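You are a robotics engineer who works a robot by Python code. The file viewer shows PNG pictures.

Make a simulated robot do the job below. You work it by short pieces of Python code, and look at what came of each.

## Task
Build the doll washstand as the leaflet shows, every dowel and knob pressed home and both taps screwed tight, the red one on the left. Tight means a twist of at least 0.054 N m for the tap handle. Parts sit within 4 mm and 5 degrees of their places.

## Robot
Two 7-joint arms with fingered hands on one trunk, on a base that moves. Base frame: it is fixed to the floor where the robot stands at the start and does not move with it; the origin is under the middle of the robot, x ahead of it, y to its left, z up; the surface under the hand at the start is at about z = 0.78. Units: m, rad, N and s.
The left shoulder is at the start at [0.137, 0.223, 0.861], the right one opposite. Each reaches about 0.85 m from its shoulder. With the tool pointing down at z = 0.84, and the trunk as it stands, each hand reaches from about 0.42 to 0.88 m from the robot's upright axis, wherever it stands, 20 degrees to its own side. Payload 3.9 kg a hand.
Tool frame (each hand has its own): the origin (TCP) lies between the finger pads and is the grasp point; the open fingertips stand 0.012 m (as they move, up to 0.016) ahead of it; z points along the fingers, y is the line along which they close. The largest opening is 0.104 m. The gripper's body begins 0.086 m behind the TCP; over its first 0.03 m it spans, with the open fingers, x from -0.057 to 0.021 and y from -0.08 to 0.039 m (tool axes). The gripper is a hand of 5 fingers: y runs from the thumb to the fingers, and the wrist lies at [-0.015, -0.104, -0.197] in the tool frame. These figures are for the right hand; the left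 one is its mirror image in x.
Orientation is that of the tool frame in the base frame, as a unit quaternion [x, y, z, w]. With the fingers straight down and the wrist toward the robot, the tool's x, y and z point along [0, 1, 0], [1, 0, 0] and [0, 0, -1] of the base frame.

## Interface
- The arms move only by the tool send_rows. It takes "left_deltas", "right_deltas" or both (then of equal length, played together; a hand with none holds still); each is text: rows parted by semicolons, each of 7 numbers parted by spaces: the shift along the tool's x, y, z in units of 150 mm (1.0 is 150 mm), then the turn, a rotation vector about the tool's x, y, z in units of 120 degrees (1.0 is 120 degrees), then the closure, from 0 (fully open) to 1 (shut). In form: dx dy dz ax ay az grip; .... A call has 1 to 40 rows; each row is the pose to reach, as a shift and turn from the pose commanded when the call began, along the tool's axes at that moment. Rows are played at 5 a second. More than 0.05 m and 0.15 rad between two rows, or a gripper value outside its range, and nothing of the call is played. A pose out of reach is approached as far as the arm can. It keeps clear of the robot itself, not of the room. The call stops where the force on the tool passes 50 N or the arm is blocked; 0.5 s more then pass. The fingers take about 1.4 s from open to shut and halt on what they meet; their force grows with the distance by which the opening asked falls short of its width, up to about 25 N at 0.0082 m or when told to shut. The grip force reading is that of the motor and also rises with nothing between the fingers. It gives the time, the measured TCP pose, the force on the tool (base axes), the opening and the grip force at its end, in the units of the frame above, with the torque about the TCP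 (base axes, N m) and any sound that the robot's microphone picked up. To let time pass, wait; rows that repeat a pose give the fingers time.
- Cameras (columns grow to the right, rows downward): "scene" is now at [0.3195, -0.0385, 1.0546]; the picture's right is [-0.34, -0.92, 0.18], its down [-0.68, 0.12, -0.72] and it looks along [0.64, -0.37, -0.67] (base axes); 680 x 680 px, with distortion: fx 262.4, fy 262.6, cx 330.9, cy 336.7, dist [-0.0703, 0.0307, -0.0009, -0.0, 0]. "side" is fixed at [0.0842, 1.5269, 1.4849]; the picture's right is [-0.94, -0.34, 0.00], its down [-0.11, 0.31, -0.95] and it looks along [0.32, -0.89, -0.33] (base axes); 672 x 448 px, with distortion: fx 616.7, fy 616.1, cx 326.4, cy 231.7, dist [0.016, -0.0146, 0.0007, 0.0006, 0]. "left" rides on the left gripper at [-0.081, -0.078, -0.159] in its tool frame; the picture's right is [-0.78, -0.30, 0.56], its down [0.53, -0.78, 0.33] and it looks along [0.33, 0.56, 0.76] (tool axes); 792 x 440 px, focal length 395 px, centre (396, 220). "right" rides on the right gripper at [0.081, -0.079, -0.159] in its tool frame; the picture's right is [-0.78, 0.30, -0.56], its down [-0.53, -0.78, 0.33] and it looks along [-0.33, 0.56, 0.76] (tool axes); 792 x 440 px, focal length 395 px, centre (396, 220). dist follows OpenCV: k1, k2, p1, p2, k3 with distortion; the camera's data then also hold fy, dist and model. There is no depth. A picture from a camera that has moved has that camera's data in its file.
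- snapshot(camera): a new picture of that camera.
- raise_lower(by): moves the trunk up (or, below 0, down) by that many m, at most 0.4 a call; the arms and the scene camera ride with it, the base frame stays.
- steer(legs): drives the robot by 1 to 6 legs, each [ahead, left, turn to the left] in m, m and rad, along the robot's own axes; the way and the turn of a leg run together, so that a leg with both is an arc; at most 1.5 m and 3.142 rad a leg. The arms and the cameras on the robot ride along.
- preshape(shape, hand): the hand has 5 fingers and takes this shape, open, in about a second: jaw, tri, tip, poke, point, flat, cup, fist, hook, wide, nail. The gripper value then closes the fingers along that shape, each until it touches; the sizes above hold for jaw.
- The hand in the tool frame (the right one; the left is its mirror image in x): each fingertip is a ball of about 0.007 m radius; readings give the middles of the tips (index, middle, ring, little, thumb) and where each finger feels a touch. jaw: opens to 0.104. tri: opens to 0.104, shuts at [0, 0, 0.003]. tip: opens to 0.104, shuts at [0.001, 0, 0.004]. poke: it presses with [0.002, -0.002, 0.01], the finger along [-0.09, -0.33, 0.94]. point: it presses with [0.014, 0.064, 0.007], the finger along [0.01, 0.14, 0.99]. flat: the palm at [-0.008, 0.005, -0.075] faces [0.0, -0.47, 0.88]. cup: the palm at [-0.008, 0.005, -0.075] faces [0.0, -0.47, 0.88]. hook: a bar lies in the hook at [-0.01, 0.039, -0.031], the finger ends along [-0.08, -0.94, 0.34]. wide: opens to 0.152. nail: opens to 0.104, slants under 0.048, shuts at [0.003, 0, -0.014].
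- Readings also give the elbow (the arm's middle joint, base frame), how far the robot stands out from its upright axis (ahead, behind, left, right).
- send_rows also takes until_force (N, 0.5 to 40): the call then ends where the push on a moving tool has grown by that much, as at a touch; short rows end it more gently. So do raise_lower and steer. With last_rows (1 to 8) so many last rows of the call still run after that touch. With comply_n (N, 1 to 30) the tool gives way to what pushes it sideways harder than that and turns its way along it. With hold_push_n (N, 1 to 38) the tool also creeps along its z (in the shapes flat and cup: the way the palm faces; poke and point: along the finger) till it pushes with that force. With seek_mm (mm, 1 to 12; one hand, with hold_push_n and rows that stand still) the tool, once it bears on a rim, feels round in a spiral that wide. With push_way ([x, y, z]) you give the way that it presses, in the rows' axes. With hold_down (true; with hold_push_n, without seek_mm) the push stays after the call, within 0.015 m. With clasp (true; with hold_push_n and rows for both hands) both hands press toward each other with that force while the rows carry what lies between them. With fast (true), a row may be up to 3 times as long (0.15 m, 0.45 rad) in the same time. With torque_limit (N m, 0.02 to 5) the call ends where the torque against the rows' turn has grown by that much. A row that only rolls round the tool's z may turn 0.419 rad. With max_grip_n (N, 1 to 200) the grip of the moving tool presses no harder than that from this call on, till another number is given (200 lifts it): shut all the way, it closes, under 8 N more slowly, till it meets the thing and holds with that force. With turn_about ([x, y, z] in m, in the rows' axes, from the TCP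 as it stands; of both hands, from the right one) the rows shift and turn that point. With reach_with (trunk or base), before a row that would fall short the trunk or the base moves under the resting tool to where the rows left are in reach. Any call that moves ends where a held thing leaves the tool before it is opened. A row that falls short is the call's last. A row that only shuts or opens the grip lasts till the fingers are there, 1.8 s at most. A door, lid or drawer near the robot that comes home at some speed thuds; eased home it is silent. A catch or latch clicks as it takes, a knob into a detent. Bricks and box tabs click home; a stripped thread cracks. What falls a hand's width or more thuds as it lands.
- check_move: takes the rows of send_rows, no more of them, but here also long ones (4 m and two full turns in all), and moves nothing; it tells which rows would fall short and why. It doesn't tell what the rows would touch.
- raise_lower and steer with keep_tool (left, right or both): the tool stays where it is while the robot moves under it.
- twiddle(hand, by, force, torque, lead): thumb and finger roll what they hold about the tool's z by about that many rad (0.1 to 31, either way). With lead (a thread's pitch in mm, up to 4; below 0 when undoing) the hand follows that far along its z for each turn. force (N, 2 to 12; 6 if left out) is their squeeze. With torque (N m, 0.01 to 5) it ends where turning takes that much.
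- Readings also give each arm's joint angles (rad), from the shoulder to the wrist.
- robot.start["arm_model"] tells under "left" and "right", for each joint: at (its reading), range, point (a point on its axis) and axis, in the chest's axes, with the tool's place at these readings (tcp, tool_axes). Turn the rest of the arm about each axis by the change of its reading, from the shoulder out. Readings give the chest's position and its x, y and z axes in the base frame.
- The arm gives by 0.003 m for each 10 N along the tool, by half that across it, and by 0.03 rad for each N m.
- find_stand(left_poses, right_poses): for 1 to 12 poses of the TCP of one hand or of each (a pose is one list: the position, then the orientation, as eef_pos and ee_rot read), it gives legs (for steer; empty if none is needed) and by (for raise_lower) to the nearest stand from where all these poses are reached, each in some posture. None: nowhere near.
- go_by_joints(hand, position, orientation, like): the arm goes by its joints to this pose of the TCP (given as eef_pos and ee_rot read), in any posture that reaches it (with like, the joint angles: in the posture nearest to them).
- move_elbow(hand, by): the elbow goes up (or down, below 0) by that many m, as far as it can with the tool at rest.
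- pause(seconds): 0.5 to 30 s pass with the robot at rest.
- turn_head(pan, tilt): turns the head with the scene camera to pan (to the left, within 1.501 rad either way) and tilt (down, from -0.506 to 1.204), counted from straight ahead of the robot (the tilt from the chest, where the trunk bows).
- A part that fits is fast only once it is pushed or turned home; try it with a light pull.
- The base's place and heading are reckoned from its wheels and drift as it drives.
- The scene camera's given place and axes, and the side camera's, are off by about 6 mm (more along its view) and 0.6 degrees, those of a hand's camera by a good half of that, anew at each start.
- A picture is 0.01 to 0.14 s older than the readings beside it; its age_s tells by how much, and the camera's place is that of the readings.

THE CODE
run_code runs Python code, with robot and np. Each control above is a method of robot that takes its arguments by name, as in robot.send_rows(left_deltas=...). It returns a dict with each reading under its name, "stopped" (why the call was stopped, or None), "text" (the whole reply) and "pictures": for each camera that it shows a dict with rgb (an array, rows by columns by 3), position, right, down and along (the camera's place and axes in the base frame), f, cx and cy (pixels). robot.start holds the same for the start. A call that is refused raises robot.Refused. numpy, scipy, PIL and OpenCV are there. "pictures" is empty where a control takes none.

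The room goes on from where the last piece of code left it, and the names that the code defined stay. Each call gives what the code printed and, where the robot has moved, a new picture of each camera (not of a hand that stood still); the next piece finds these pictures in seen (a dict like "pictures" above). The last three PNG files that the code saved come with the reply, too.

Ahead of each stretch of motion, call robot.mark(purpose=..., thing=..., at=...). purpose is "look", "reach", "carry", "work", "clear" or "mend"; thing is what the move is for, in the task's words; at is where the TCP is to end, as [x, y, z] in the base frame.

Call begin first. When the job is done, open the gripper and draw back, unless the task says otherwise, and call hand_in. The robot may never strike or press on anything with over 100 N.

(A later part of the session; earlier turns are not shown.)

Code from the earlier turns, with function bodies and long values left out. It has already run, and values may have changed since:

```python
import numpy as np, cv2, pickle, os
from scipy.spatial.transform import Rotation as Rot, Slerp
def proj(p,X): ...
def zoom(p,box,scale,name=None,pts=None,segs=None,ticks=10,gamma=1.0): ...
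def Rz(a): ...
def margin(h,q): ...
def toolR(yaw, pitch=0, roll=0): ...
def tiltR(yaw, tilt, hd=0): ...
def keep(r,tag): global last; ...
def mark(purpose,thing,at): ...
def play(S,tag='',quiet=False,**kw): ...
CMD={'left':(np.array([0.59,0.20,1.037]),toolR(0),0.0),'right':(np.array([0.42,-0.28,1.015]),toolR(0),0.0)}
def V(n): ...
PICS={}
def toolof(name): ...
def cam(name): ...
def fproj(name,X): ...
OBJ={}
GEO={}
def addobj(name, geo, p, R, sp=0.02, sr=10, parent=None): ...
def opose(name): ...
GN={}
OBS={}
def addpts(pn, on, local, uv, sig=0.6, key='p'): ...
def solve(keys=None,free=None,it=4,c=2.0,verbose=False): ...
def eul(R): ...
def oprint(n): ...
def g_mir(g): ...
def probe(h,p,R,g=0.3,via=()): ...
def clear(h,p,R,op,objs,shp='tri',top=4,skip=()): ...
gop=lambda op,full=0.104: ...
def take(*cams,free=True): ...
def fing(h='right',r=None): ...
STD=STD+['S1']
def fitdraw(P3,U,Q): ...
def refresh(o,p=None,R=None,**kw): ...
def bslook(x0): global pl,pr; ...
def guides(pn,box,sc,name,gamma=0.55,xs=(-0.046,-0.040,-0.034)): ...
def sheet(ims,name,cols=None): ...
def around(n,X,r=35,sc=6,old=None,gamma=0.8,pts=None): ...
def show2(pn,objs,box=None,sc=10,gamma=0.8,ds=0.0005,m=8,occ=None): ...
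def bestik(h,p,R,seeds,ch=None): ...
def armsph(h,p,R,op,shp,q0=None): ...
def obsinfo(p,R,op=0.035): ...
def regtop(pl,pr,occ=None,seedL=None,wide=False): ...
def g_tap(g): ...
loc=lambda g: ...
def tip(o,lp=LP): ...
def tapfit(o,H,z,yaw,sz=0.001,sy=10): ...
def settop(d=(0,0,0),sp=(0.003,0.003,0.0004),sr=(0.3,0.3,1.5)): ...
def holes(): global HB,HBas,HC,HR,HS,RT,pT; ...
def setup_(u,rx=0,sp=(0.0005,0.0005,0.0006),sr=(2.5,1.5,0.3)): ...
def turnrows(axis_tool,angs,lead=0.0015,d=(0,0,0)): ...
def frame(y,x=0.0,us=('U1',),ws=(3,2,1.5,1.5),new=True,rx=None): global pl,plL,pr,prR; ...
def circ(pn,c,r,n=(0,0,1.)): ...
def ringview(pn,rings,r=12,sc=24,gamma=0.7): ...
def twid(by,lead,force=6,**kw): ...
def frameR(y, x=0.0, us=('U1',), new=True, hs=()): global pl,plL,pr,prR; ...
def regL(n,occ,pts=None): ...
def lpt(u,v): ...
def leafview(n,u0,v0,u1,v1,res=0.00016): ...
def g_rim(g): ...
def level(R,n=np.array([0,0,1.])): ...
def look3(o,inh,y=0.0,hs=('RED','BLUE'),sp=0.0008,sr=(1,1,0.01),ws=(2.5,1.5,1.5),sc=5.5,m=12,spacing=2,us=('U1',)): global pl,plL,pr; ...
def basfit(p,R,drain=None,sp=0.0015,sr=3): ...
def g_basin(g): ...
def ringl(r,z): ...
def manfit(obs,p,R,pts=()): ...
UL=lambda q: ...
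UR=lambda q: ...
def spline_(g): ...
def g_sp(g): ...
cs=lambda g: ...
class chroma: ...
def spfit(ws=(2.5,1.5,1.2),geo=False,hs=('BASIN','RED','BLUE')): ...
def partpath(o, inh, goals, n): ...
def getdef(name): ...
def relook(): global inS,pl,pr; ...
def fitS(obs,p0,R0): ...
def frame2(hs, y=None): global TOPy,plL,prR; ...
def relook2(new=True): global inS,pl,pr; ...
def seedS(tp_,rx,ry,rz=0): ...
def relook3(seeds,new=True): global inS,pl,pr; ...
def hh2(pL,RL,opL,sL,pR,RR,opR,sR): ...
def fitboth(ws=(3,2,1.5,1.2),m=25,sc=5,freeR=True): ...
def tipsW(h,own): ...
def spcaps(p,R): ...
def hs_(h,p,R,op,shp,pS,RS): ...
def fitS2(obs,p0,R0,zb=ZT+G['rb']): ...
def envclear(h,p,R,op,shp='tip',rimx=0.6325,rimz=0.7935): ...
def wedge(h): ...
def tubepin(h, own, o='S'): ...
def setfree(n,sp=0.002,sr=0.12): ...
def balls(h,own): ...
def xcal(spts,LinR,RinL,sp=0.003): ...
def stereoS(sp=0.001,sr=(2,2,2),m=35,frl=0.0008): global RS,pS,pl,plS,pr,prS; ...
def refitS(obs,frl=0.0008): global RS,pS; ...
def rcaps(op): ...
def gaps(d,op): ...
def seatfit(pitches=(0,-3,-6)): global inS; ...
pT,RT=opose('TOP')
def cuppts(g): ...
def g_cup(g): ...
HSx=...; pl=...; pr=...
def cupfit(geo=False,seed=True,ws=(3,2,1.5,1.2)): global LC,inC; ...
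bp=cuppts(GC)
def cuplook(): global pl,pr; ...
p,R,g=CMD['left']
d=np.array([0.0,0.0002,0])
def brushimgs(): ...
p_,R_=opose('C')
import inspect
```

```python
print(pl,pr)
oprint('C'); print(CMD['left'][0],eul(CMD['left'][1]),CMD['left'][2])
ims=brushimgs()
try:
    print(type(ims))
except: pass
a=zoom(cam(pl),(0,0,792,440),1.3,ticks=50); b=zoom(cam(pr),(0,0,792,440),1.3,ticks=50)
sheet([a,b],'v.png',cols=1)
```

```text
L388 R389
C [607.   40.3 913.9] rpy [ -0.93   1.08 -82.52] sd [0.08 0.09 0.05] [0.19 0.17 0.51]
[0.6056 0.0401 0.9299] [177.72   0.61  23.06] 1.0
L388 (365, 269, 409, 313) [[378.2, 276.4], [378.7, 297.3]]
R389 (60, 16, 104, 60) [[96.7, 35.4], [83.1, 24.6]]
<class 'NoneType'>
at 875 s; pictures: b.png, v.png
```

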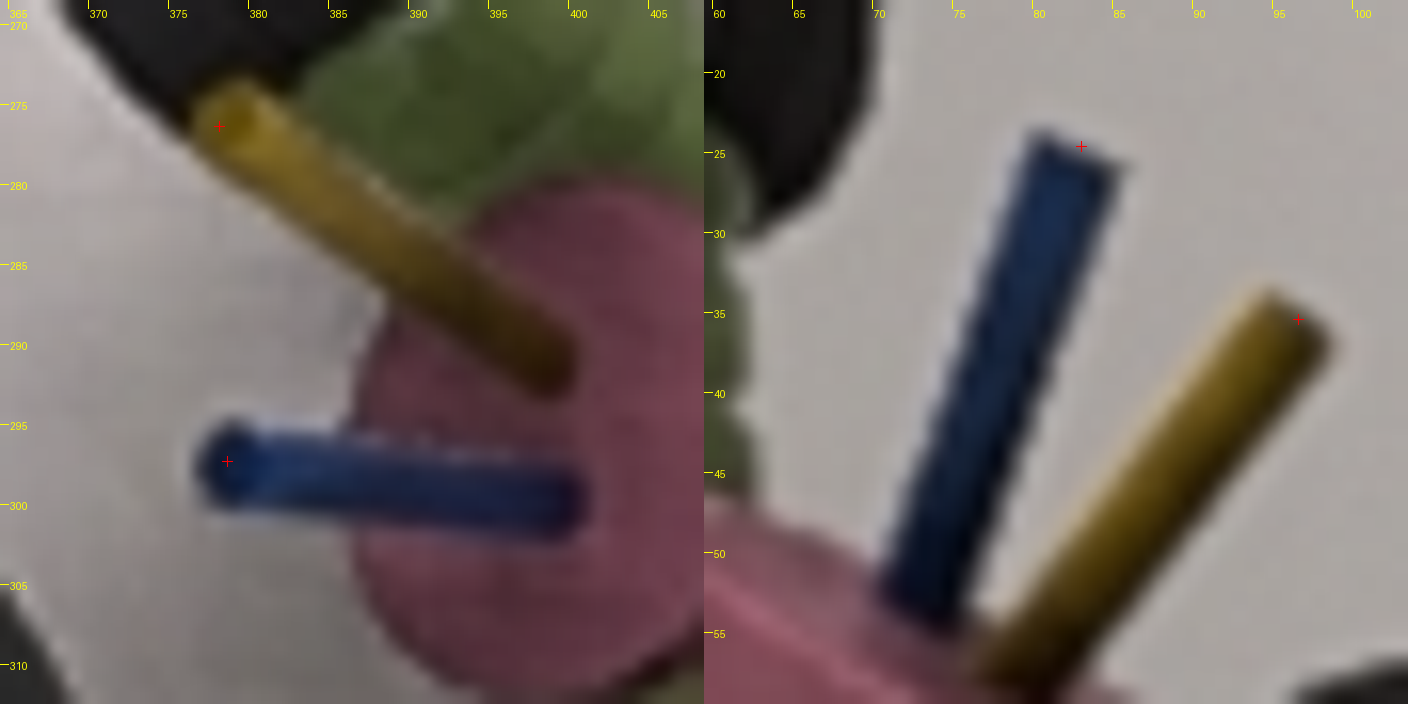

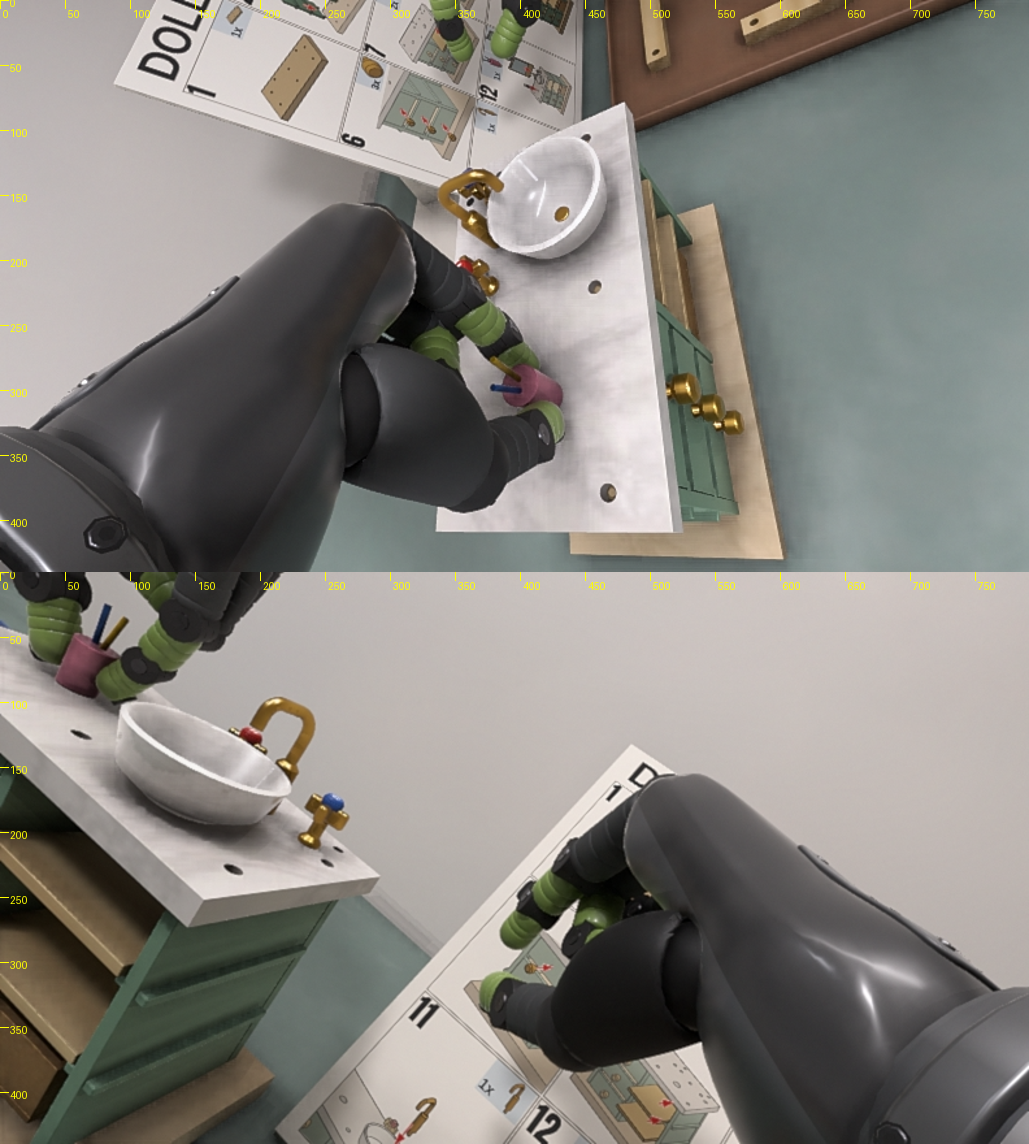

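```python
p,R,g=CMD['left']
mark('work','pink cup',p)
S={'left':[(p,Rz(-2)@R if abs(np.linalg.norm(Rot.from_matrix(Rz(-2)).as_rotvec())-np.radians(2))<1e-6 else Rz(np.radians(-2))@R,g)]}
deg=abs(np.linalg.norm(Rot.from_matrix(Rz(2)).as_rotvec())-np.radians(2))<1e-6
print('deg',deg)
RZ=(lambda a:Rz(a)) if deg else (lambda a:Rz(np.radians(a)))
S={'left':[(p,RZ(-2)@R,g),(p,RZ(-3.8)@R,g)]}
r=play(S,'cupyaw')
pl,pr=take('left','right')
print(pl,pr)
brushimgs()
```

```text
deg True
t=876.2 stopped=None
  left [0.6054 0.0404 0.9299] yaw -70.59 z [ 0.0064 -0.0403 -0.9992] F [ 0.1 -0.4  0.7] M [-0.04  0.02 -0.02] open 0.0115 gf 6.3 
     q [1.534, 0.41, -1.044, 1.321, 1.553, -1.325, -0.407] elb [0.374 0.342 1.015]
  | left_touch: [[0.0, 0.0064, 0.0041], -, -, -, [-0.0011, -0.0063, 0.0026]]
  | left joints allow a turn about the tool's z of: [1.047, -2.967]
  meas-cmd left [-0.3  0.2  0. ] [ 0.05 -0.18  0.14]
L390 R391
L390 (359, 271, 403, 315) [[371.4, 278.8], [372.9, 299.3]]
R391 (63, 18, 107, 62) [[99.4, 36.8], [85.9, 26.1]]
at 876 s; pictures: scene, left, side, b.png
```

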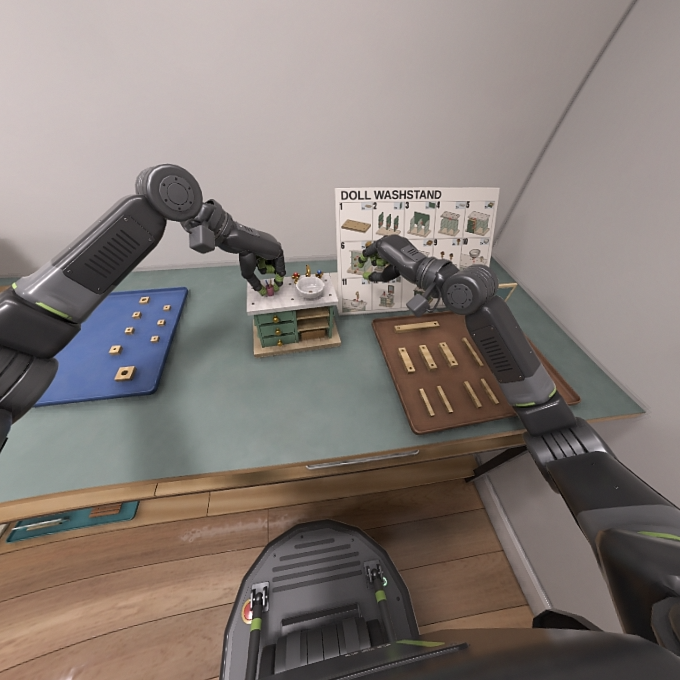

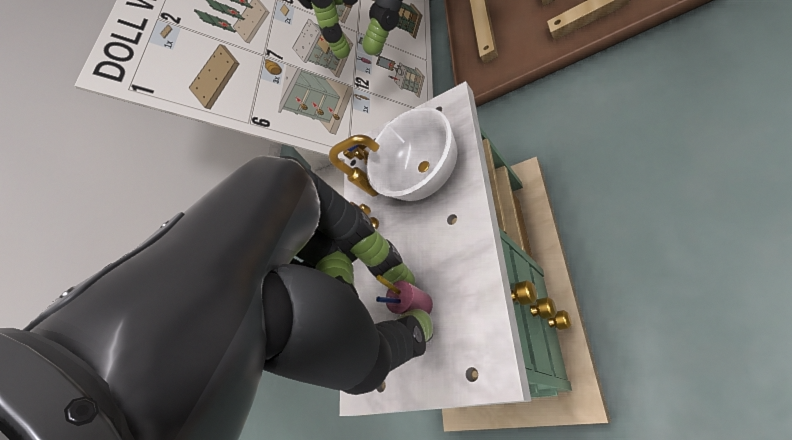

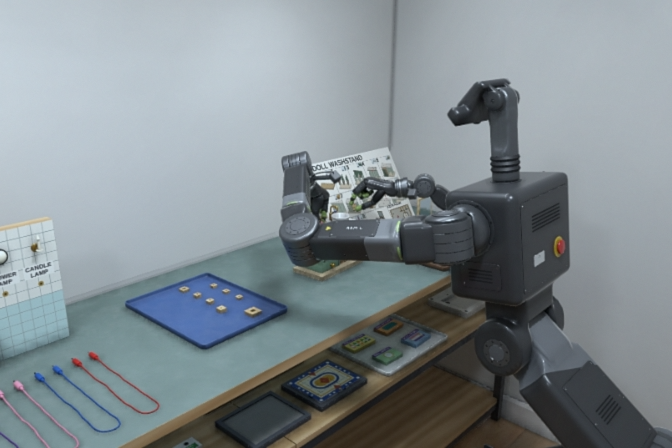

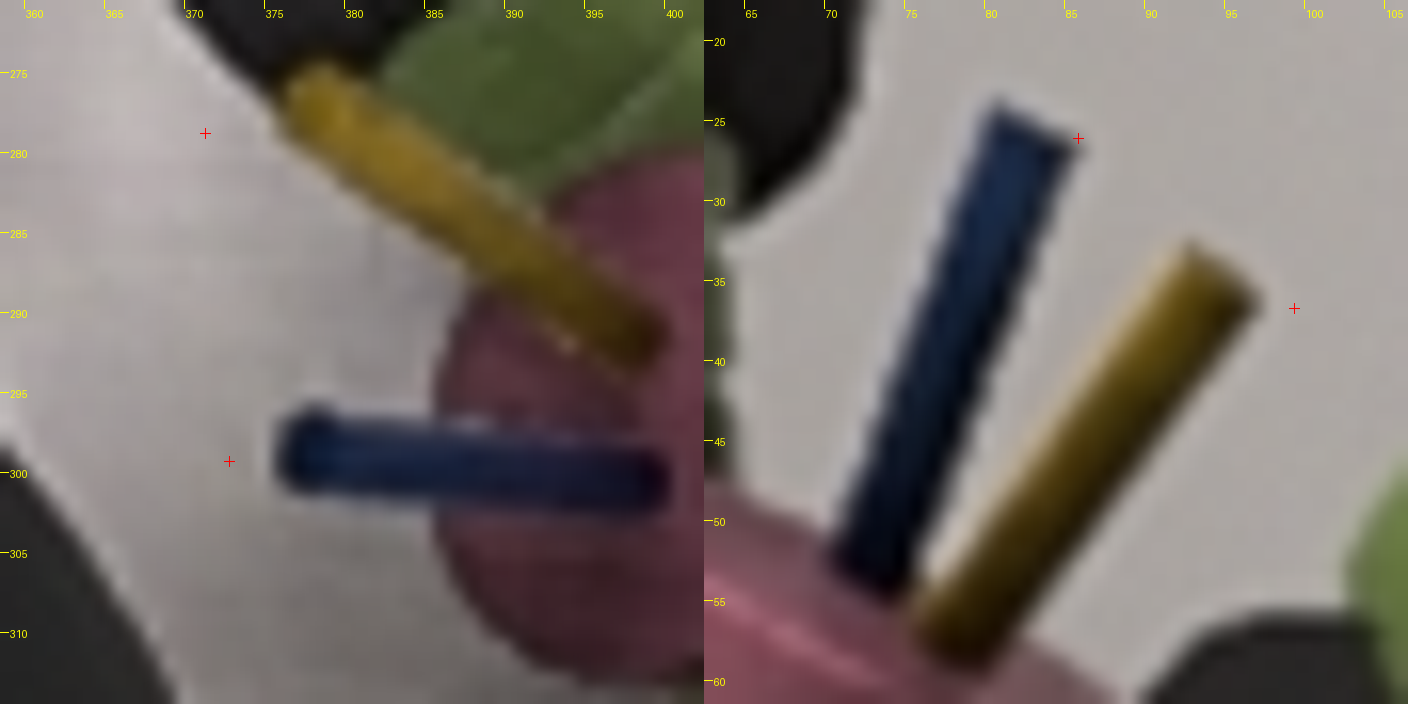

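```python
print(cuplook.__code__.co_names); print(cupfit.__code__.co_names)
cuplook()
cupfit()
brushimgs()
print(bp)
```

```text
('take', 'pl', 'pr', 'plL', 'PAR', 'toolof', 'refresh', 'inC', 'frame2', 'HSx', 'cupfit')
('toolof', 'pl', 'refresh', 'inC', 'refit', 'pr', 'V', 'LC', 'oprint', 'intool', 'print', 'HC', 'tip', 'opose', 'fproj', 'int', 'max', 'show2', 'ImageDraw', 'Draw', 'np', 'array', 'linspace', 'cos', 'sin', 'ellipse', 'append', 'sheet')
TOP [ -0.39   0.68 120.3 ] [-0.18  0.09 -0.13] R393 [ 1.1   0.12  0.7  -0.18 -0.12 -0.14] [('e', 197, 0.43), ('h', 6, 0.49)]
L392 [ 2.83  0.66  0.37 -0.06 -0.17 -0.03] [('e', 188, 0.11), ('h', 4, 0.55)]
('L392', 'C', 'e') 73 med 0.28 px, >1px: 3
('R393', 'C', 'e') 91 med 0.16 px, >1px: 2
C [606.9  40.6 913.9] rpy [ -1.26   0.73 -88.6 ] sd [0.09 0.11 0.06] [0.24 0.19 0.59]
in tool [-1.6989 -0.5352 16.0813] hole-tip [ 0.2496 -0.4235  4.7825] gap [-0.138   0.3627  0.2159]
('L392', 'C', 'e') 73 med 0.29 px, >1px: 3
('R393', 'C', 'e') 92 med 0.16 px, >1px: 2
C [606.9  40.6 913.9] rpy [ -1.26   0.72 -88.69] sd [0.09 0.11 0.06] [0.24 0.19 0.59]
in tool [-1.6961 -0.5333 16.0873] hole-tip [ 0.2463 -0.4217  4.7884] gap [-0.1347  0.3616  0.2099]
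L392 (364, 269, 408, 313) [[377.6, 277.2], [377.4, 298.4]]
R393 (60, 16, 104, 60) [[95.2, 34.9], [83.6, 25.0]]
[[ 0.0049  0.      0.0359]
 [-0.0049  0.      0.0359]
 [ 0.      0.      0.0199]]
at 876 s; pictures: a.png, b.png
```

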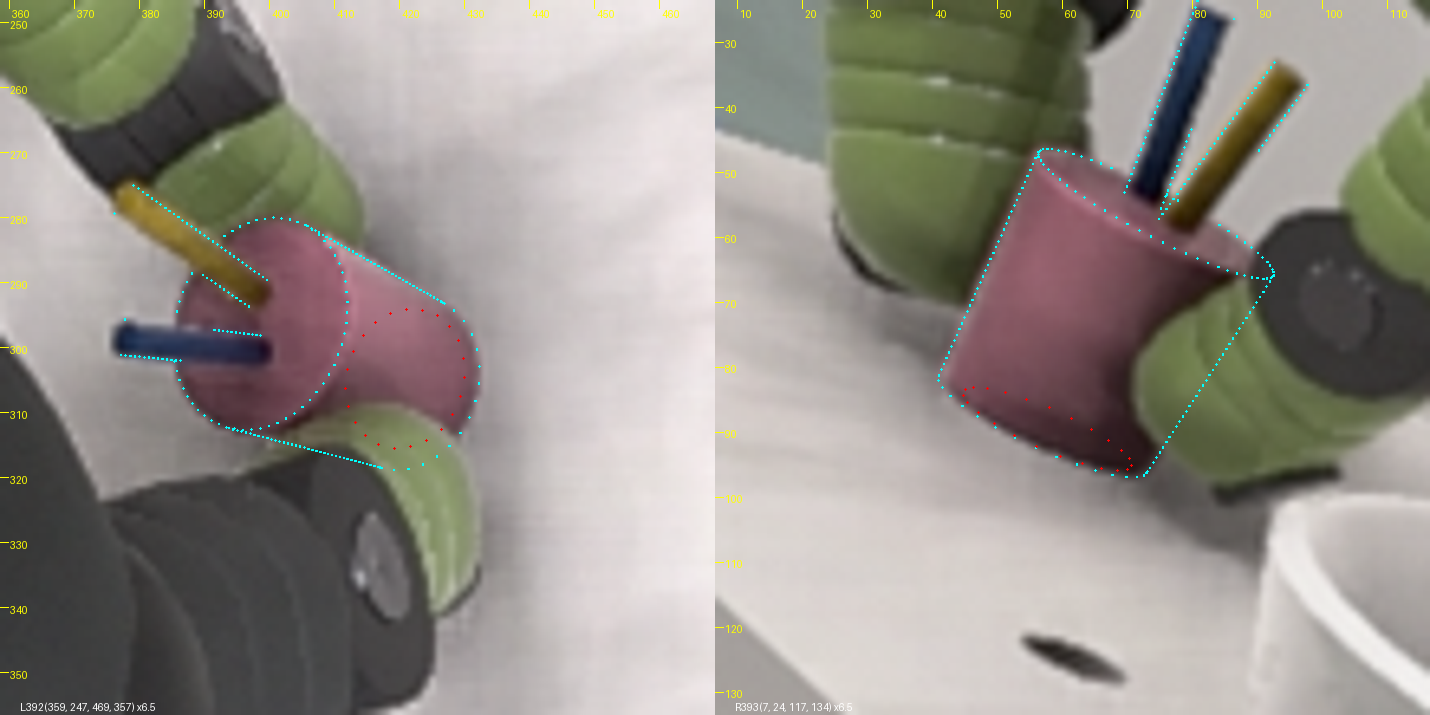

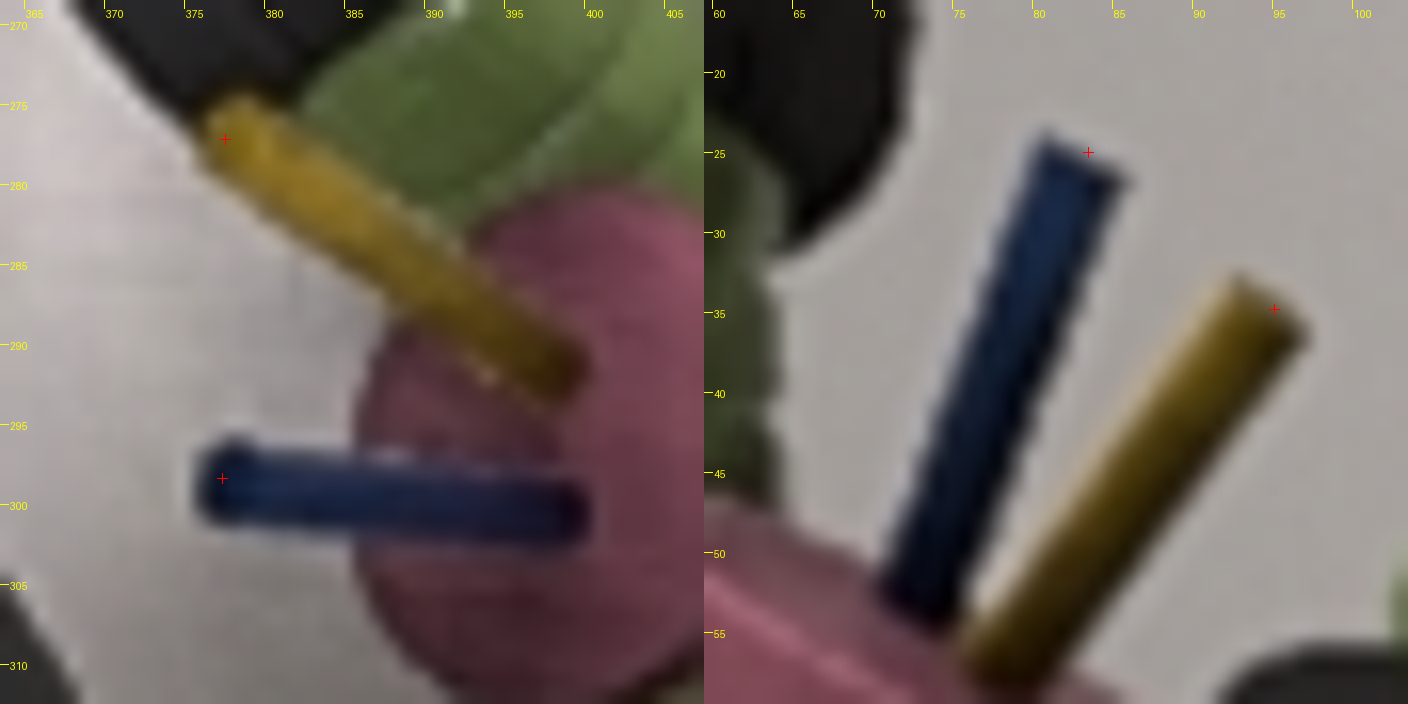

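```python
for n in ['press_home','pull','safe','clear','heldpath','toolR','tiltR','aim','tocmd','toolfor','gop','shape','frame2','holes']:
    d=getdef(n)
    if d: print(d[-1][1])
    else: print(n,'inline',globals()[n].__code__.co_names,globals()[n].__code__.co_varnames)
oprint('mr'); print(OBJ['mr'].keys() if isinstance(OBJ['mr'],dict) else OBJ['mr'])
print(STD)
```

```text
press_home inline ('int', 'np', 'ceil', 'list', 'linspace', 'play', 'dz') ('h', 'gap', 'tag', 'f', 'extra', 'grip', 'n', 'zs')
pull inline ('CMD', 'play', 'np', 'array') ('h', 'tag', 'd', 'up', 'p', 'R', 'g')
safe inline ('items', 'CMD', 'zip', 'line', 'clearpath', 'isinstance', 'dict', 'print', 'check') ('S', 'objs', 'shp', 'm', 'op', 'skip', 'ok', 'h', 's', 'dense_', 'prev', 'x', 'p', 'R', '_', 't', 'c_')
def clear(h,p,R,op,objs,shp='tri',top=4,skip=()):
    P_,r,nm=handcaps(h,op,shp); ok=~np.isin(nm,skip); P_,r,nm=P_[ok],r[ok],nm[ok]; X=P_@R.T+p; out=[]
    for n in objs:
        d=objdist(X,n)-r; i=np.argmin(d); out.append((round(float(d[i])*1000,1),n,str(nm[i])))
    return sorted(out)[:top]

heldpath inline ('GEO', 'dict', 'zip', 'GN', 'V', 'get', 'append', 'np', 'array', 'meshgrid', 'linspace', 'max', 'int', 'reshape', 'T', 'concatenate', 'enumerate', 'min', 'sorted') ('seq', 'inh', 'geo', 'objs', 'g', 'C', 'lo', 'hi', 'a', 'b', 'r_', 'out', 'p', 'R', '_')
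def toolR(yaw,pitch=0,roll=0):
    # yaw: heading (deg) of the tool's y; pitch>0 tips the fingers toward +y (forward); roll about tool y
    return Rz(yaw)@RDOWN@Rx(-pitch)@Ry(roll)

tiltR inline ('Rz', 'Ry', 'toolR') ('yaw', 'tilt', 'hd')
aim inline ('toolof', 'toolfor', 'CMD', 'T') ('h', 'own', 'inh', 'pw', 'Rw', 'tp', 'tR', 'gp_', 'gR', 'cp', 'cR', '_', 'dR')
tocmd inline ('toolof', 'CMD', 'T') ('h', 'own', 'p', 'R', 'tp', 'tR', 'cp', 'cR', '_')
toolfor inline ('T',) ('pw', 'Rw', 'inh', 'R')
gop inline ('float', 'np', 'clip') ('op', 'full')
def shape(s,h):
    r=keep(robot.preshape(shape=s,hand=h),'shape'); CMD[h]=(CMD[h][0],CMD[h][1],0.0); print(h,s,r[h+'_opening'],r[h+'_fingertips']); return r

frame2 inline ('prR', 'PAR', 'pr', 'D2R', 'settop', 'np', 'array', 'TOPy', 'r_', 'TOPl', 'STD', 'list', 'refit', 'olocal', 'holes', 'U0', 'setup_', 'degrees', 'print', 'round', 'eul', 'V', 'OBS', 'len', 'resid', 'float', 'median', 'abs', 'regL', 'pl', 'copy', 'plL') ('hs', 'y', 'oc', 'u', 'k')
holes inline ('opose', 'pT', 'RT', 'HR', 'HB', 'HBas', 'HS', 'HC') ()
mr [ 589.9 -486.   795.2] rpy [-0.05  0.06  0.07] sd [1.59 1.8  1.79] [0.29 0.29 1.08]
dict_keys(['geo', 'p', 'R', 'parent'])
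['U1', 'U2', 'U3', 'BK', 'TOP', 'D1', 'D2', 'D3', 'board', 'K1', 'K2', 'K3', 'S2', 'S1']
at 876 s; pictures: none, as the robot has not moved
```

```python
print(GEO['mir']); print(GN.get('mir') if 'GN' in globals() else None)
print({k:V[k] for k in V if 'mir' in str(k) or str(k).startswith('m')} if isinstance(V,dict) else type(V))
pics=sorted({k[0] for k in OBS if k[1]=='mr'}); print(pics)
for k in OBS:
    if k[1]=='mr': print(k)
# which stored pictures see the mirror well?
pm,Rm=opose('mr'); c=pm+np.array([0,0,0.055])
L=[]
for n in PICS:
    try:
        cm=cam(n); uv=proj(cm,c[None])[0]; d=np.linalg.norm(c-cm['position']); H,W_=cm['rgb'].shape[:2]
        if 20<uv[0]<W_-20 and 20<uv[1]<H-20 and (c-cm['position'])@cm['along']>0: L.append((round(d/cm['f']*1000,2),n,np.round(uv).astype(int).tolist()))
    except Exception as e: pass
print(sorted(L)[:25])
```

```text
<function g_mir at 0x7f8540bcaca0>
['w', 't', 'h']
<class 'function'>
[]
[(np.float64(0.57), 'R83', [529, 137]), (np.float64(0.59), 'R84', [508, 148]), (np.float64(0.61), 'R85', [492, 159]), (np.float64(0.62), 'R81', [488, 153]), (np.float64(0.8), 'R62', [532, 419]), (np.float64(0.81), 'R92', [669, 268]), (np.float64(0.82), 'R93', [649, 275]), (np.float64(0.83), 'R91', [642, 277]), (np.float64(0.95), 'R86', [513, 311]), (np.float64(0.95), 'R89', [513, 310]), (np.float64(1.0), 'R229', [535, 414]), (np.float64(1.01), 'R230', [492, 406]), (np.float64(1.07), 'R228', [499, 414]), (np.float64(1.12), 'R94', [742, 367]), (np.float64(1.27), 'R1', [494, 276]), (np.float64(1.38), 'L211', [410, 396]), (np.float64(1.39), 'L190', [35, 415]), (np.float64(1.39), 'L192', [35, 402]), (np.float64(1.39), 'L213', [410, 394]), (np.float64(1.54), 'L354', [468, 88]), (np.float64(1.55), 'L319', [464, 70]), (np.float64(1.55), 'L322',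 [470, 71]), (np.float64(1.55), 'L356', [468, 88]), (np.float64(1.55), 'L358', [470, 87]), (np.float64(1.56), 'L315', [470, 78])]
at 876 s; pictures: none, as the robot has not moved
```

```python
print(getdef('g_mir')[-1][1] if getdef('g_mir') else 'inline', V('mir') if False else '')
ims=[]
for n in ['R83','R81','R92','R86']:
    cm=cam(n); uv=proj(cm,c[None])[0]; s=130 if n in('R83','R81') else 100
    box=(int(uv[0]-s),int(uv[1]-s),int(uv[0]+s),int(uv[1]+s))
    ims.append(zoom(cm,box,640/(2*s),ticks=20,gamma=0.8)); print(n,np.round(cm['position'],3))
sheet(ims,'v.png',cols=2)
```

```text
inline 
R83 [ 0.416 -0.387  0.957]
R81 [ 0.412 -0.389  0.986]
R92 [ 0.397 -0.254  0.955]
R86 [ 0.418 -0.24   1.079]
at 876 s; pictures: v.png
```

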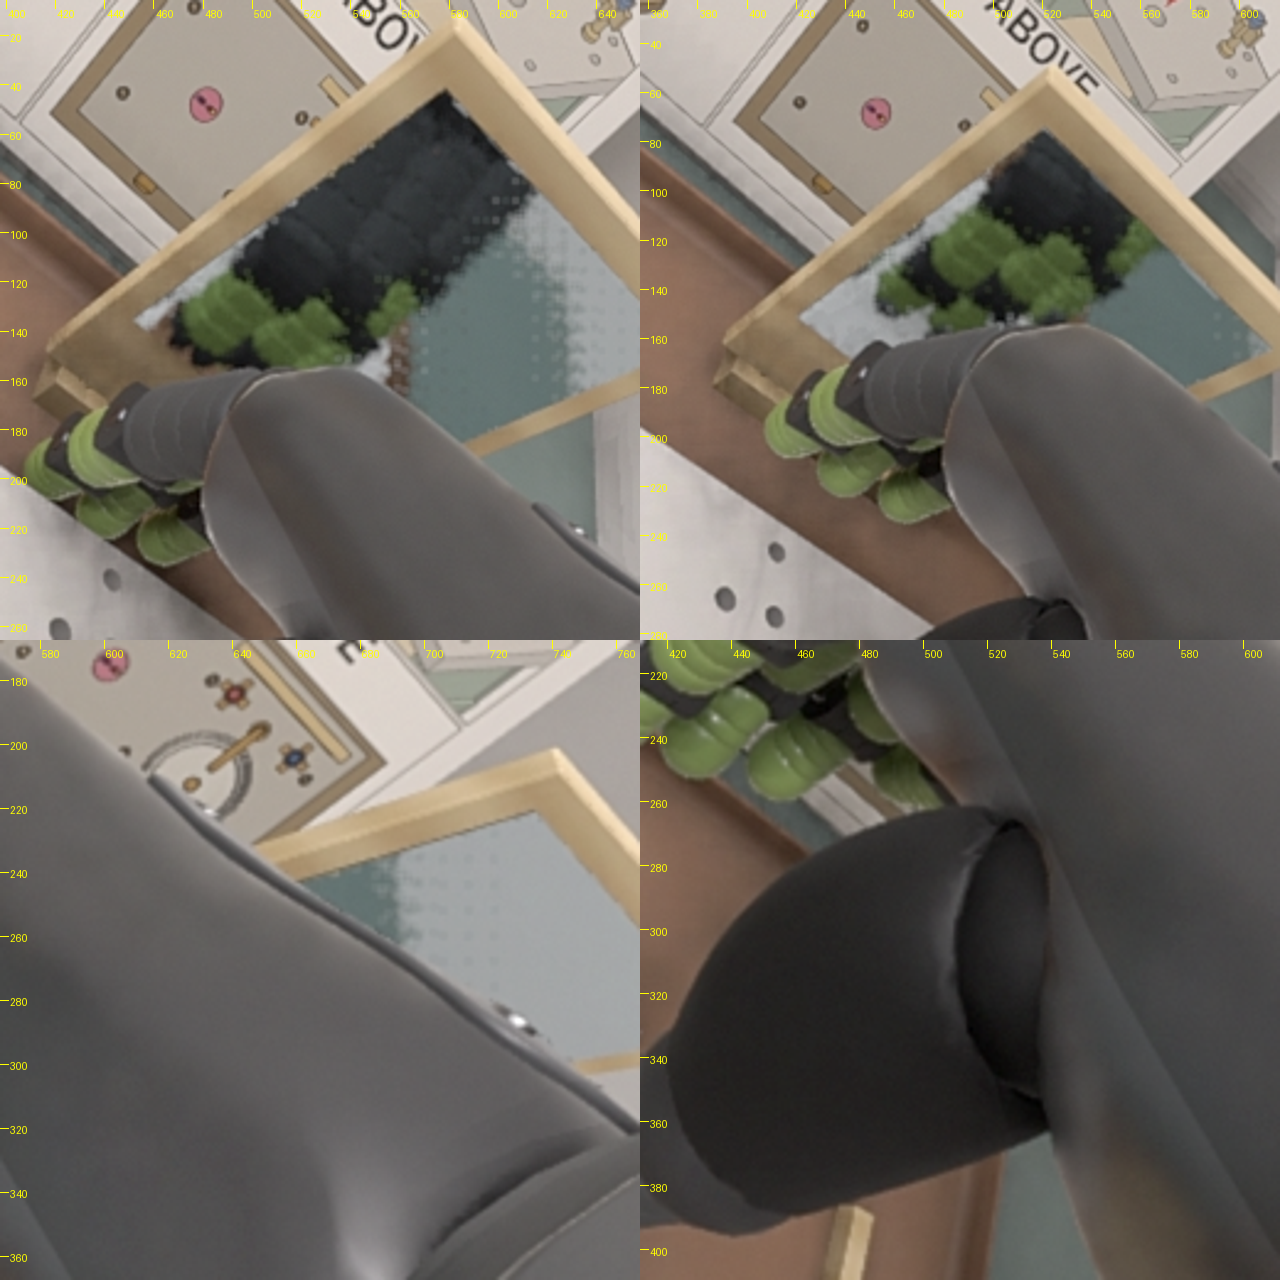

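```python
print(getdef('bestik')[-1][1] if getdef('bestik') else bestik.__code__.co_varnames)
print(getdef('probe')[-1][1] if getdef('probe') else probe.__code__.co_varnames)
print(getdef('check')[-1][1] if getdef('check') else '')
print(last['left_joints'] if 'left_joints' in last else [k for k in last if 'left' in k])
print([k for k in last if 'chest' in k or 'trunk' in k]); 
holes(); print(pT,eul(RT))
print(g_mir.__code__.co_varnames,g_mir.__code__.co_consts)
print(V('mir') if callable(V) and False else '')
print(getdef('V')); print(getdef('addgeo')[-1][1] if getdef('addgeo') else '')
```

```text
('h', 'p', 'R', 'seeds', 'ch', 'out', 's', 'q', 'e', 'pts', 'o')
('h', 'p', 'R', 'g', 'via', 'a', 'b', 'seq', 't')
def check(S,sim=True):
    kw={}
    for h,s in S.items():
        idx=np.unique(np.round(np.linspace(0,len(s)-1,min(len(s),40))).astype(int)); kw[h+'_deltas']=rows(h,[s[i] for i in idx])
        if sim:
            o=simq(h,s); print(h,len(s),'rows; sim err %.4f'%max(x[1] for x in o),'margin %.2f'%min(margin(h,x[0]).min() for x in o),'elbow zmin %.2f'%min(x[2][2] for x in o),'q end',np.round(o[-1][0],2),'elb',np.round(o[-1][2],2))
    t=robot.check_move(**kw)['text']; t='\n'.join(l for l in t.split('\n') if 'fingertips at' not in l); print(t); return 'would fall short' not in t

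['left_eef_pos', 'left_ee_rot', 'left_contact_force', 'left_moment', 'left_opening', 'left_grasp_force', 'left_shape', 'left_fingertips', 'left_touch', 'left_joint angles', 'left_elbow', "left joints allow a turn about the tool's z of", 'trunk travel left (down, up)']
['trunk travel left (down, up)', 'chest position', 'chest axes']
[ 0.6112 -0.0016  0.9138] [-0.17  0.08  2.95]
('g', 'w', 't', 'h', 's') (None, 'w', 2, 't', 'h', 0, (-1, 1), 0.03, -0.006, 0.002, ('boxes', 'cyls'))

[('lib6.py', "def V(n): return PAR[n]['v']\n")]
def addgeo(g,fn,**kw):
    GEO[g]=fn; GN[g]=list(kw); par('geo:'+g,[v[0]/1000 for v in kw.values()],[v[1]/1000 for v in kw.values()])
at 876 s; pictures: none, as the robot has not moved
```

```python
print(V('geo:mir')); print(g_mir(dict(zip(GN['mir'],V('geo:mir')))))
print(last['left_joint angles'],last['right_joint angles'],last['trunk travel left (down, up)'],last['chest position'])
q=bestik('left',*CMD['left'][:2],[np.array(last['left_joint angles'])]); print(q)
tp,tR=toolof(pl); cm=cam(pl)
camL=dict(p=tR.T@(cm['position']-tp),r=tR.T@cm['right'],d=tR.T@cm['down'],a=tR.T@cm['along']); print(camL,cm['f'],cm['cx'],cm['cy'])
```

```text
[0.0868 0.0056 0.1101]
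{'boxes': [((np.float64(-0.0027788061493924598), np.float64(-0.0434131316333265), 0), (np.float64(0.0027788061493924598), np.float64(0.0434131316333265), np.float64(0.110117315803414)))], 'cyls': [((0, -0.03, 0), (0, -0.03, -0.006), 0.002), ((0, 0.03, 0), (0, 0.03, -0.006), 0.002)]}
[1.534, 0.41, -1.044, 1.321, 1.553, -1.325, -0.407] [0.752, 0.644, -0.34, 1.836, 0.984, -0.714, -0.052] [-0.187, 0.205] [0.1454, 0.1177, 1.069]
(array([ 1.5496,  0.4119, -1.0735,  1.3059,  1.5773, -1.3079, -0.4122]), np.float64(1.3995236786810845e-08), array([[0.0689, 0.1589, 1.0632],
       [0.0689, 0.2284, 1.0631],
       [0.1577, 0.2677, 1.0478],
       [0.3734, 0.3433, 1.0203],
       [0.4514, 0.2901, 1.0496],
       [0.5848, 0.1517, 1.1226],
       [0.5958, 0.1187, 1.08  ]]))
{'p': array([-0.0828, -0.0763, -0.1594]), 'r': array([-0.774 , -0.2981,  0.5586]), 'd': array([ 0.5389, -0.7733,  0.334 ]), 'a': array([0.3324, 0.5596, 0.7592])} 395.0 396.0 220.0
at 876 s; pictures: none, as the robot has not moved
```

```python
import cv2, itertools
hm=np.zeros((440,792),np.uint8); cv2.fillPoly(hm,[np.array([(0,315),(265,145),(325,150),(395,215),(430,265),(450,345),(395,405),(275,380),(245,440),(0,440)])],1)
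T=lambda l:pT+np.asarray(l,float)/1000@RT.T
HM=T([(44.0,-8.9,0),(44.0,-69.1,0)]); print(HM)
keyp=T([(44,-8.9,0),(44,-69.1,0),(44,4.4,12),(44,-82.4,12),(44,4.4,122),(44,-82.4,122),(44,4.4,60),(44,-82.4,60),(-48,-85,0),(48,-85,0),(-48,85,0),(48,85,0),(-48,0,0),(48,40,0),(0,85,0),(0,-85,0)])
wt=np.array([5,5,2,2,.6,.6,1,1,.6,.6,.6,.6,.6,.6,.5,.5])
def view(p,R):
    c=p+R@camL['p']; X=keyp-c; z=X@(R@camL['a']); u=396+395*(X@(R@camL['r']))/z; v=220+395*(X@(R@camL['d']))/z
    ok=(z>0)&(u>8)&(u<784)&(v>8)&(v<432); ok[ok]=hm[v[ok].astype(int),u[ok].astype(int)]==0
    d=c-HM.mean(0); return ok,np.linalg.norm(d),np.degrees(np.arctan2(-d@RT[:,0],d@RT[:,1])),np.degrees(np.arcsin(d[2]/np.linalg.norm(d))),c
res=[]; p0,R0,_=CMD['left']; q0=np.array(last['left_joint angles'])
for yaw in range(-90,1,10):
  for tilt in (0,15,30,45):
    for hd in ((0,) if tilt==0 else (-90,-60,-30,0)):
      R=tiltR(yaw,tilt,hd)
      for x in np.arange(0.60,0.761,0.02):
        for y in np.arange(0.04,0.161,0.02):
          for z in np.arange(0.90,1.0,0.02):
            p=np.array([x,y,z]); ok,d,az,el,c=view(p,R)
            if not(8<az<30 and 22<el<42 and ok[:4].all()): continue
            ang=np.degrees(np.linalg.norm(Rot.from_matrix(R@R0.T).as_rotvec()))
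            res.append(((wt*ok).sum()-d*30-ang*0.02,yaw,tilt,hd,p,d,az,el,ang,ok.astype(int)))
res.sort(key=lambda t:-t[0]); print(len(res)); n=0
for t in res[:600]:
    R=tiltR(*t[1:4]); cl=clear('left',t[4],R,0.026,STD+HSx+['C'],'tip',top=1)[0]
    if cl[0]<12: continue
    q,e,_=bestik('left',t[4],R,[q0]); m=margin('left',q).min()
    if e>1e-3 or m<0.08: continue
    print(round(t[0],2),t[1:4],t[4],'d %.3f az %.0f el %.0f ang %.0f'%t[5:9],''.join(map(str,t[9])),cl,'m %.2f'%m); n+=1
    if n>14: break
```

```text
[[ 0.6556 -0.0082  0.9138]
 [ 0.6587 -0.0683  0.914 ]]
5112
14.04 (-80, 15, -60) [0.68 0.04 0.94] d 0.248 az 25 el 38 ang 16 1111111111111111 (16.7, 'TOP', 'thumb') m 0.68
13.89 (-90, 30, -60) [0.7  0.04 0.92] d 0.241 az 16 el 22 ang 34 1111111111111111 (28.1, 'TOP', 'thumb2') m 0.64
13.72 (-90, 15, -60) [0.68 0.04 0.94] d 0.254 az 20 el 37 ang 23 1111111111111111 (19.5, 'TOP', 'thumb') m 0.61
13.7 (-80, 30, -60) [0.68 0.04 0.94] d 0.250 az 25 el 27 ang 29 1111111111111111 (14.6, 'TOP', 'thumb') m 0.76
13.65 (-80, 15, -60) [0.68 0.04 0.96] d 0.261 az 25 el 42 ang 16 1111111111111111 (33.8, 'TOP', 'thumb') m 0.67
13.59 (-90, 15, -90) [0.68 0.04 0.94] d 0.258 az 14 el 38 ang 23 1111111111111111 (18.5, 'TOP', 'thumb') m 0.28
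13.45 (-90, 30, -60) [0.68 0.04 0.94] d 0.256 az 21 el 26 ang 34 1111111111111111 (17.8, 'TOP', 'thumb') m 0.71
13.44 (-90, 15, -30) [0.68 0.06 0.94] d 0.263 az 23 el 35 ang 24 1111111111111111 (21.8, 'TOP', 'thumb') m 0.66
13.44 (-70, 30, -60) [0.68 0.06 0.94] d 0.260 az 27 el 27 ang 28 1111111111111111 (12.5, 'TOP', 'thumb') m 0.84
13.43 (-80, 15, -30) [0.68 0.06 0.96] d 0.268 az 28 el 40 ang 17 1111111111111111 (35.8, 'TOP', 'thumb') m 0.74
13.43 (-80, 30, -90) [0.68 0.04 0.94] d 0.260 az 16 el 31 ang 29 1111111111111111 (12.7, 'TOP', 'thumb') m 0.63
13.35 (-80, 15, -30) [0.7  0.04 0.9 ] d 0.211 az 25 el 32 ang 17 1111101101011111 (19.3, 'TOP', 'thumb2') m 0.65
13.35 (-60, 15, -60) [0.7  0.04 0.92] d 0.214 az 30 el 41 ang 17 1111101111011101 (16.6, 'TOP', 'thumb2') m 0.72
13.34 (-90, 15, -60) [0.68 0.04 0.96] d 0.266 az 20 el 40 ang 23 1111111111111111 (35.7, 'TOP', 'thumb') m 0.59
13.33 (-80, 30, -60) [0.7  0.04 0.94] d 0.243 az 21 el 28 ang 29 1111111111011111 (31.5, 'TOP', 'thumb2') m 0.70
at 876 s; pictures: none, as the robot has not moved
```

```python
pMg=T((44.0,-39.0,0)); RMg=RT.copy()
addobj('MG','mir',pMg+[0,0,0.012],RMg)
pRg=pMg+np.array([0,0,0.110-0.014]); RRg=toolR(3)
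n=0
for t in res[:1500]:
    R=tiltR(*t[1:4]); cl=clear('left',t[4],R,0.026,STD+HSx+['C'],'tip',top=1)[0]
    if cl[0]<20: continue
    c2=clear('left',t[4],R,0.026,['MG'],'tip',top=1)[0]
    if c2[0]<30: continue
    hh_=[hh2(t[4],R,0.026,'tip',pRg+[0,0,dz_],RRg,0.006,'tri') for dz_ in (0,0.05)]
    q,e,_=bestik('left',t[4],R,[q0]); m=margin('left',q).min()
    if e>1e-3 or m<0.08: continue
    print(round(t[0],2),t[1:4],t[4],'d %.3f az %.0f el %.0f ang %.0f'%t[5:9],''.join(map(str,t[9])),cl,c2[0],hh_,'m %.2f'%m); n+=1
    if n>11: break
qr=np.array(last['right_joint angles'])
for p,R in [(pRg,RRg),(pRg+[0,0,0.07],RRg),(np.array([0.59,-0.486,0.891]),toolR(0)),(np.array([0.59,-0.486,0.95]),toolR(0))]:
    q,e,pts=bestik('right',p,R,[qr]); print(p,np.round(q,2),'%.4f'%e,np.round(margin('right',q),2),pts[3])
```

```text
13.21 (-80, 30, -60) [0.72 0.04 0.96] d 0.247 az 15 el 33 ang 29 1111111111011111 (59.0, 'TOP', 'thumb') 46.5 [(45.0, 'i3', 'i2'), (67.3, 'i3', 'i1')] m 0.63
13.2 (-90, 30, -60) [0.72 0.04 0.94] d 0.244 az 11 el 27 ang 34 1111111111011111 (53.7, 'TOP', 'thumb2') 41.0 [(50.0, 'i3', 'i2'), (75.6, 'palm', 'i1')] m 0.43
13.15 (-70, 30, -60) [0.68 0.06 0.96] d 0.270 az 27 el 31 ang 28 1111111111111111 (28.9, 'TOP', 'thumb') 33.1 [(56.0, 'i3', 'i2'), (71.7, 'i3', 'i1')] m 0.84
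13.13 (-90, 30, -60) [0.7  0.06 0.94] d 0.266 az 15 el 25 ang 34 1111111111111111 (36.7, 'TOP', 'thumb') 35.9 [(60.2, 'i3', 'i1'), (86.1, 'i3', 'i1')] m 0.67
13.08 (-80, 30, -60) [0.7  0.06 0.92] d 0.251 az 19 el 22 ang 29 1111101111111111 (23.7, 'TOP', 'thumb2') 40.3 [(69.1, 'i3', 'i1'), (98.4, 'palm', 'i1')] m 0.73
13.06 (-60, 15, -60) [0.7  0.06 0.94] d 0.240 az 26 el 42 ang 17 1111101111011111 (27.7, 'TOP', 'thumb') 47.8 [(62.6, 'i3', 'i2'), (75.6, 'palm', 'i1')] m 0.75
13.06 (-90, 15, -60) [0.7  0.06 0.96] d 0.276 az 13 el 39 ang 23 1111111111111111 (48.5, 'TOP', 'thumb') 33.0 [(47.8, 'i3', 'i2'), (68.0, 'i3', 'i1')] m 0.35
12.97 (-80, 30, -90) [0.7  0.04 0.94] d 0.255 az 11 el 32 ang 29 1111111111011111 (30.1, 'TOP', 'thumb') 39.2 [(50.0, 'i3', 'i2'), (77.5, 'i3', 'i1')] m 0.30
12.96 (-70, 30, -60) [0.7  0.04 0.94] d 0.236 az 25 el 30 ang 28 1111101111011111 (27.0, 'TOP', 'thumb2') 34.5 [(47.2, 'i3', 'i1'), (71.6, 'palm', 'i1')] m 0.75
12.92 (-80, 30, -60) [0.72 0.04 0.94] d 0.236 az 15 el 29 ang 29 1111101111011111 (48.3, 'TOP', 'thumb2') 46.5 [(52.2, 'i3', 'i2'), (75.7, 'palm', 'i1')] m 0.63
12.91 (-90, 30, -60) [0.72 0.04 0.96] d 0.254 az 11 el 31 ang 34 1111111111011111 (62.3, 'TOP', 'thumb') 41.0 [(42.0, 'i3', 'i2'), (65.3, 'i3', 'i1')] m 0.42
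12.91 (-70, 15, -90) [0.7  0.04 0.92] d 0.228 az 18 el 41 ang 13 1111001111011111 (22.8, 'TOP', 'thumb2') 39.5 [(51.7, 'palm', 'i2'), (72.6, 'palm', 'i1')] m 0.59
[ 0.6572 -0.0383  1.0099] [ 1.57  0.12 -0.78  1.28  0.63 -1.76  0.67] 0.0000 [1.4  0.52 1.78 1.24 2.23 0.25 2.33] [ 0.3941 -0.2438  1.0279]
[ 0.6572 -0.0383  1.0799] [ 1.75  0.09 -0.79  1.13  0.72 -1.79  0.64] 0.0000 [1.22 0.49 1.77 1.1  2.15 0.21 2.37] [ 0.3958 -0.2336  1.0865]
[ 0.59  -0.486  0.891] [ 1.01  1.05 -0.39  1.42  1.09 -1.37  0.05] 0.0000 [1.96 1.46 2.18 1.1  1.78 0.64 2.95] [ 0.208  -0.4989  0.9666]
[ 0.59  -0.486  0.95 ] [ 1.2   1.05 -0.45  1.38  1.11 -1.49  0.05] 0.0000 [1.77 1.46 2.11 1.13 1.76 0.52 2.95] [ 0.2244 -0.4982  0.9935]
at 876 s; pictures: none, as the robot has not moved
```

```python
p,R,g=CMD['left']
mark('clear','pink cup',p)
print(clear('left',p,R,0.028,['TOP','RED','SPOUT','BASIN'],'tip'))
r=play({'left':[(p,R,gop(0.028))]},'cupopen')
cuplook()
```

```text
[(4.2, 'TOP', 'thumb'), (18.1, 'BASIN', 'i2'), (21.4, 'RED', 'i2'), (33.9, 'SPOUT', 'i3')]
t=877.7 stopped=None
  left [0.606  0.0414 0.9297] yaw -70.59 z [ 0.0057 -0.0384 -0.9992] F [0.7 0.3 0. ] M [ 0.03 -0.01 -0.03] open 0.0282 gf 0.1 
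     q [1.534, 0.412, -1.044, 1.321, 1.553, -1.326, -0.407] elb [0.374 0.342 1.015]
  | left_mean force: [-0.16, -0.39, 0.29]
  | right_mean force: [0.06, 0.03, 0.2]
  | left joints allow a turn about the tool's z of: [1.047, -2.967]
  meas-cmd left [ 0.4  1.2 -0.2] [ 0.15 -0.14  0.14]
TOP [ -0.38   0.68 120.3 ] [-0.18  0.09 -0.11] R395 [ 1.09  0.12  0.67 -0.18 -0.11 -0.14] [('e', 191, 0.43), ('h', 4, 0.3)]
L394 [ 2.84  0.61  0.35 -0.07 -0.17 -0.02] [('e', 187, 0.1), ('h', 4, 0.74)]
('L394', 'C', 'e') 109 med 0.23 px, >1px: 1
('R395', 'C', 'e') 141 med 0.12 px, >1px: 1
C [607.3  40.5 913.8] rpy [ -0.4   -0.38 -87.1 ] sd [0.06 0.07 0.05] [0.17 0.16 0.58]
in tool [-1.7798  0.0027 16.073 ] hole-tip [-0.2147 -0.2396  4.8827] gap [0.2479 0.2745 0.117 ]
at 878 s; pictures: scene, left, side, a.png
```

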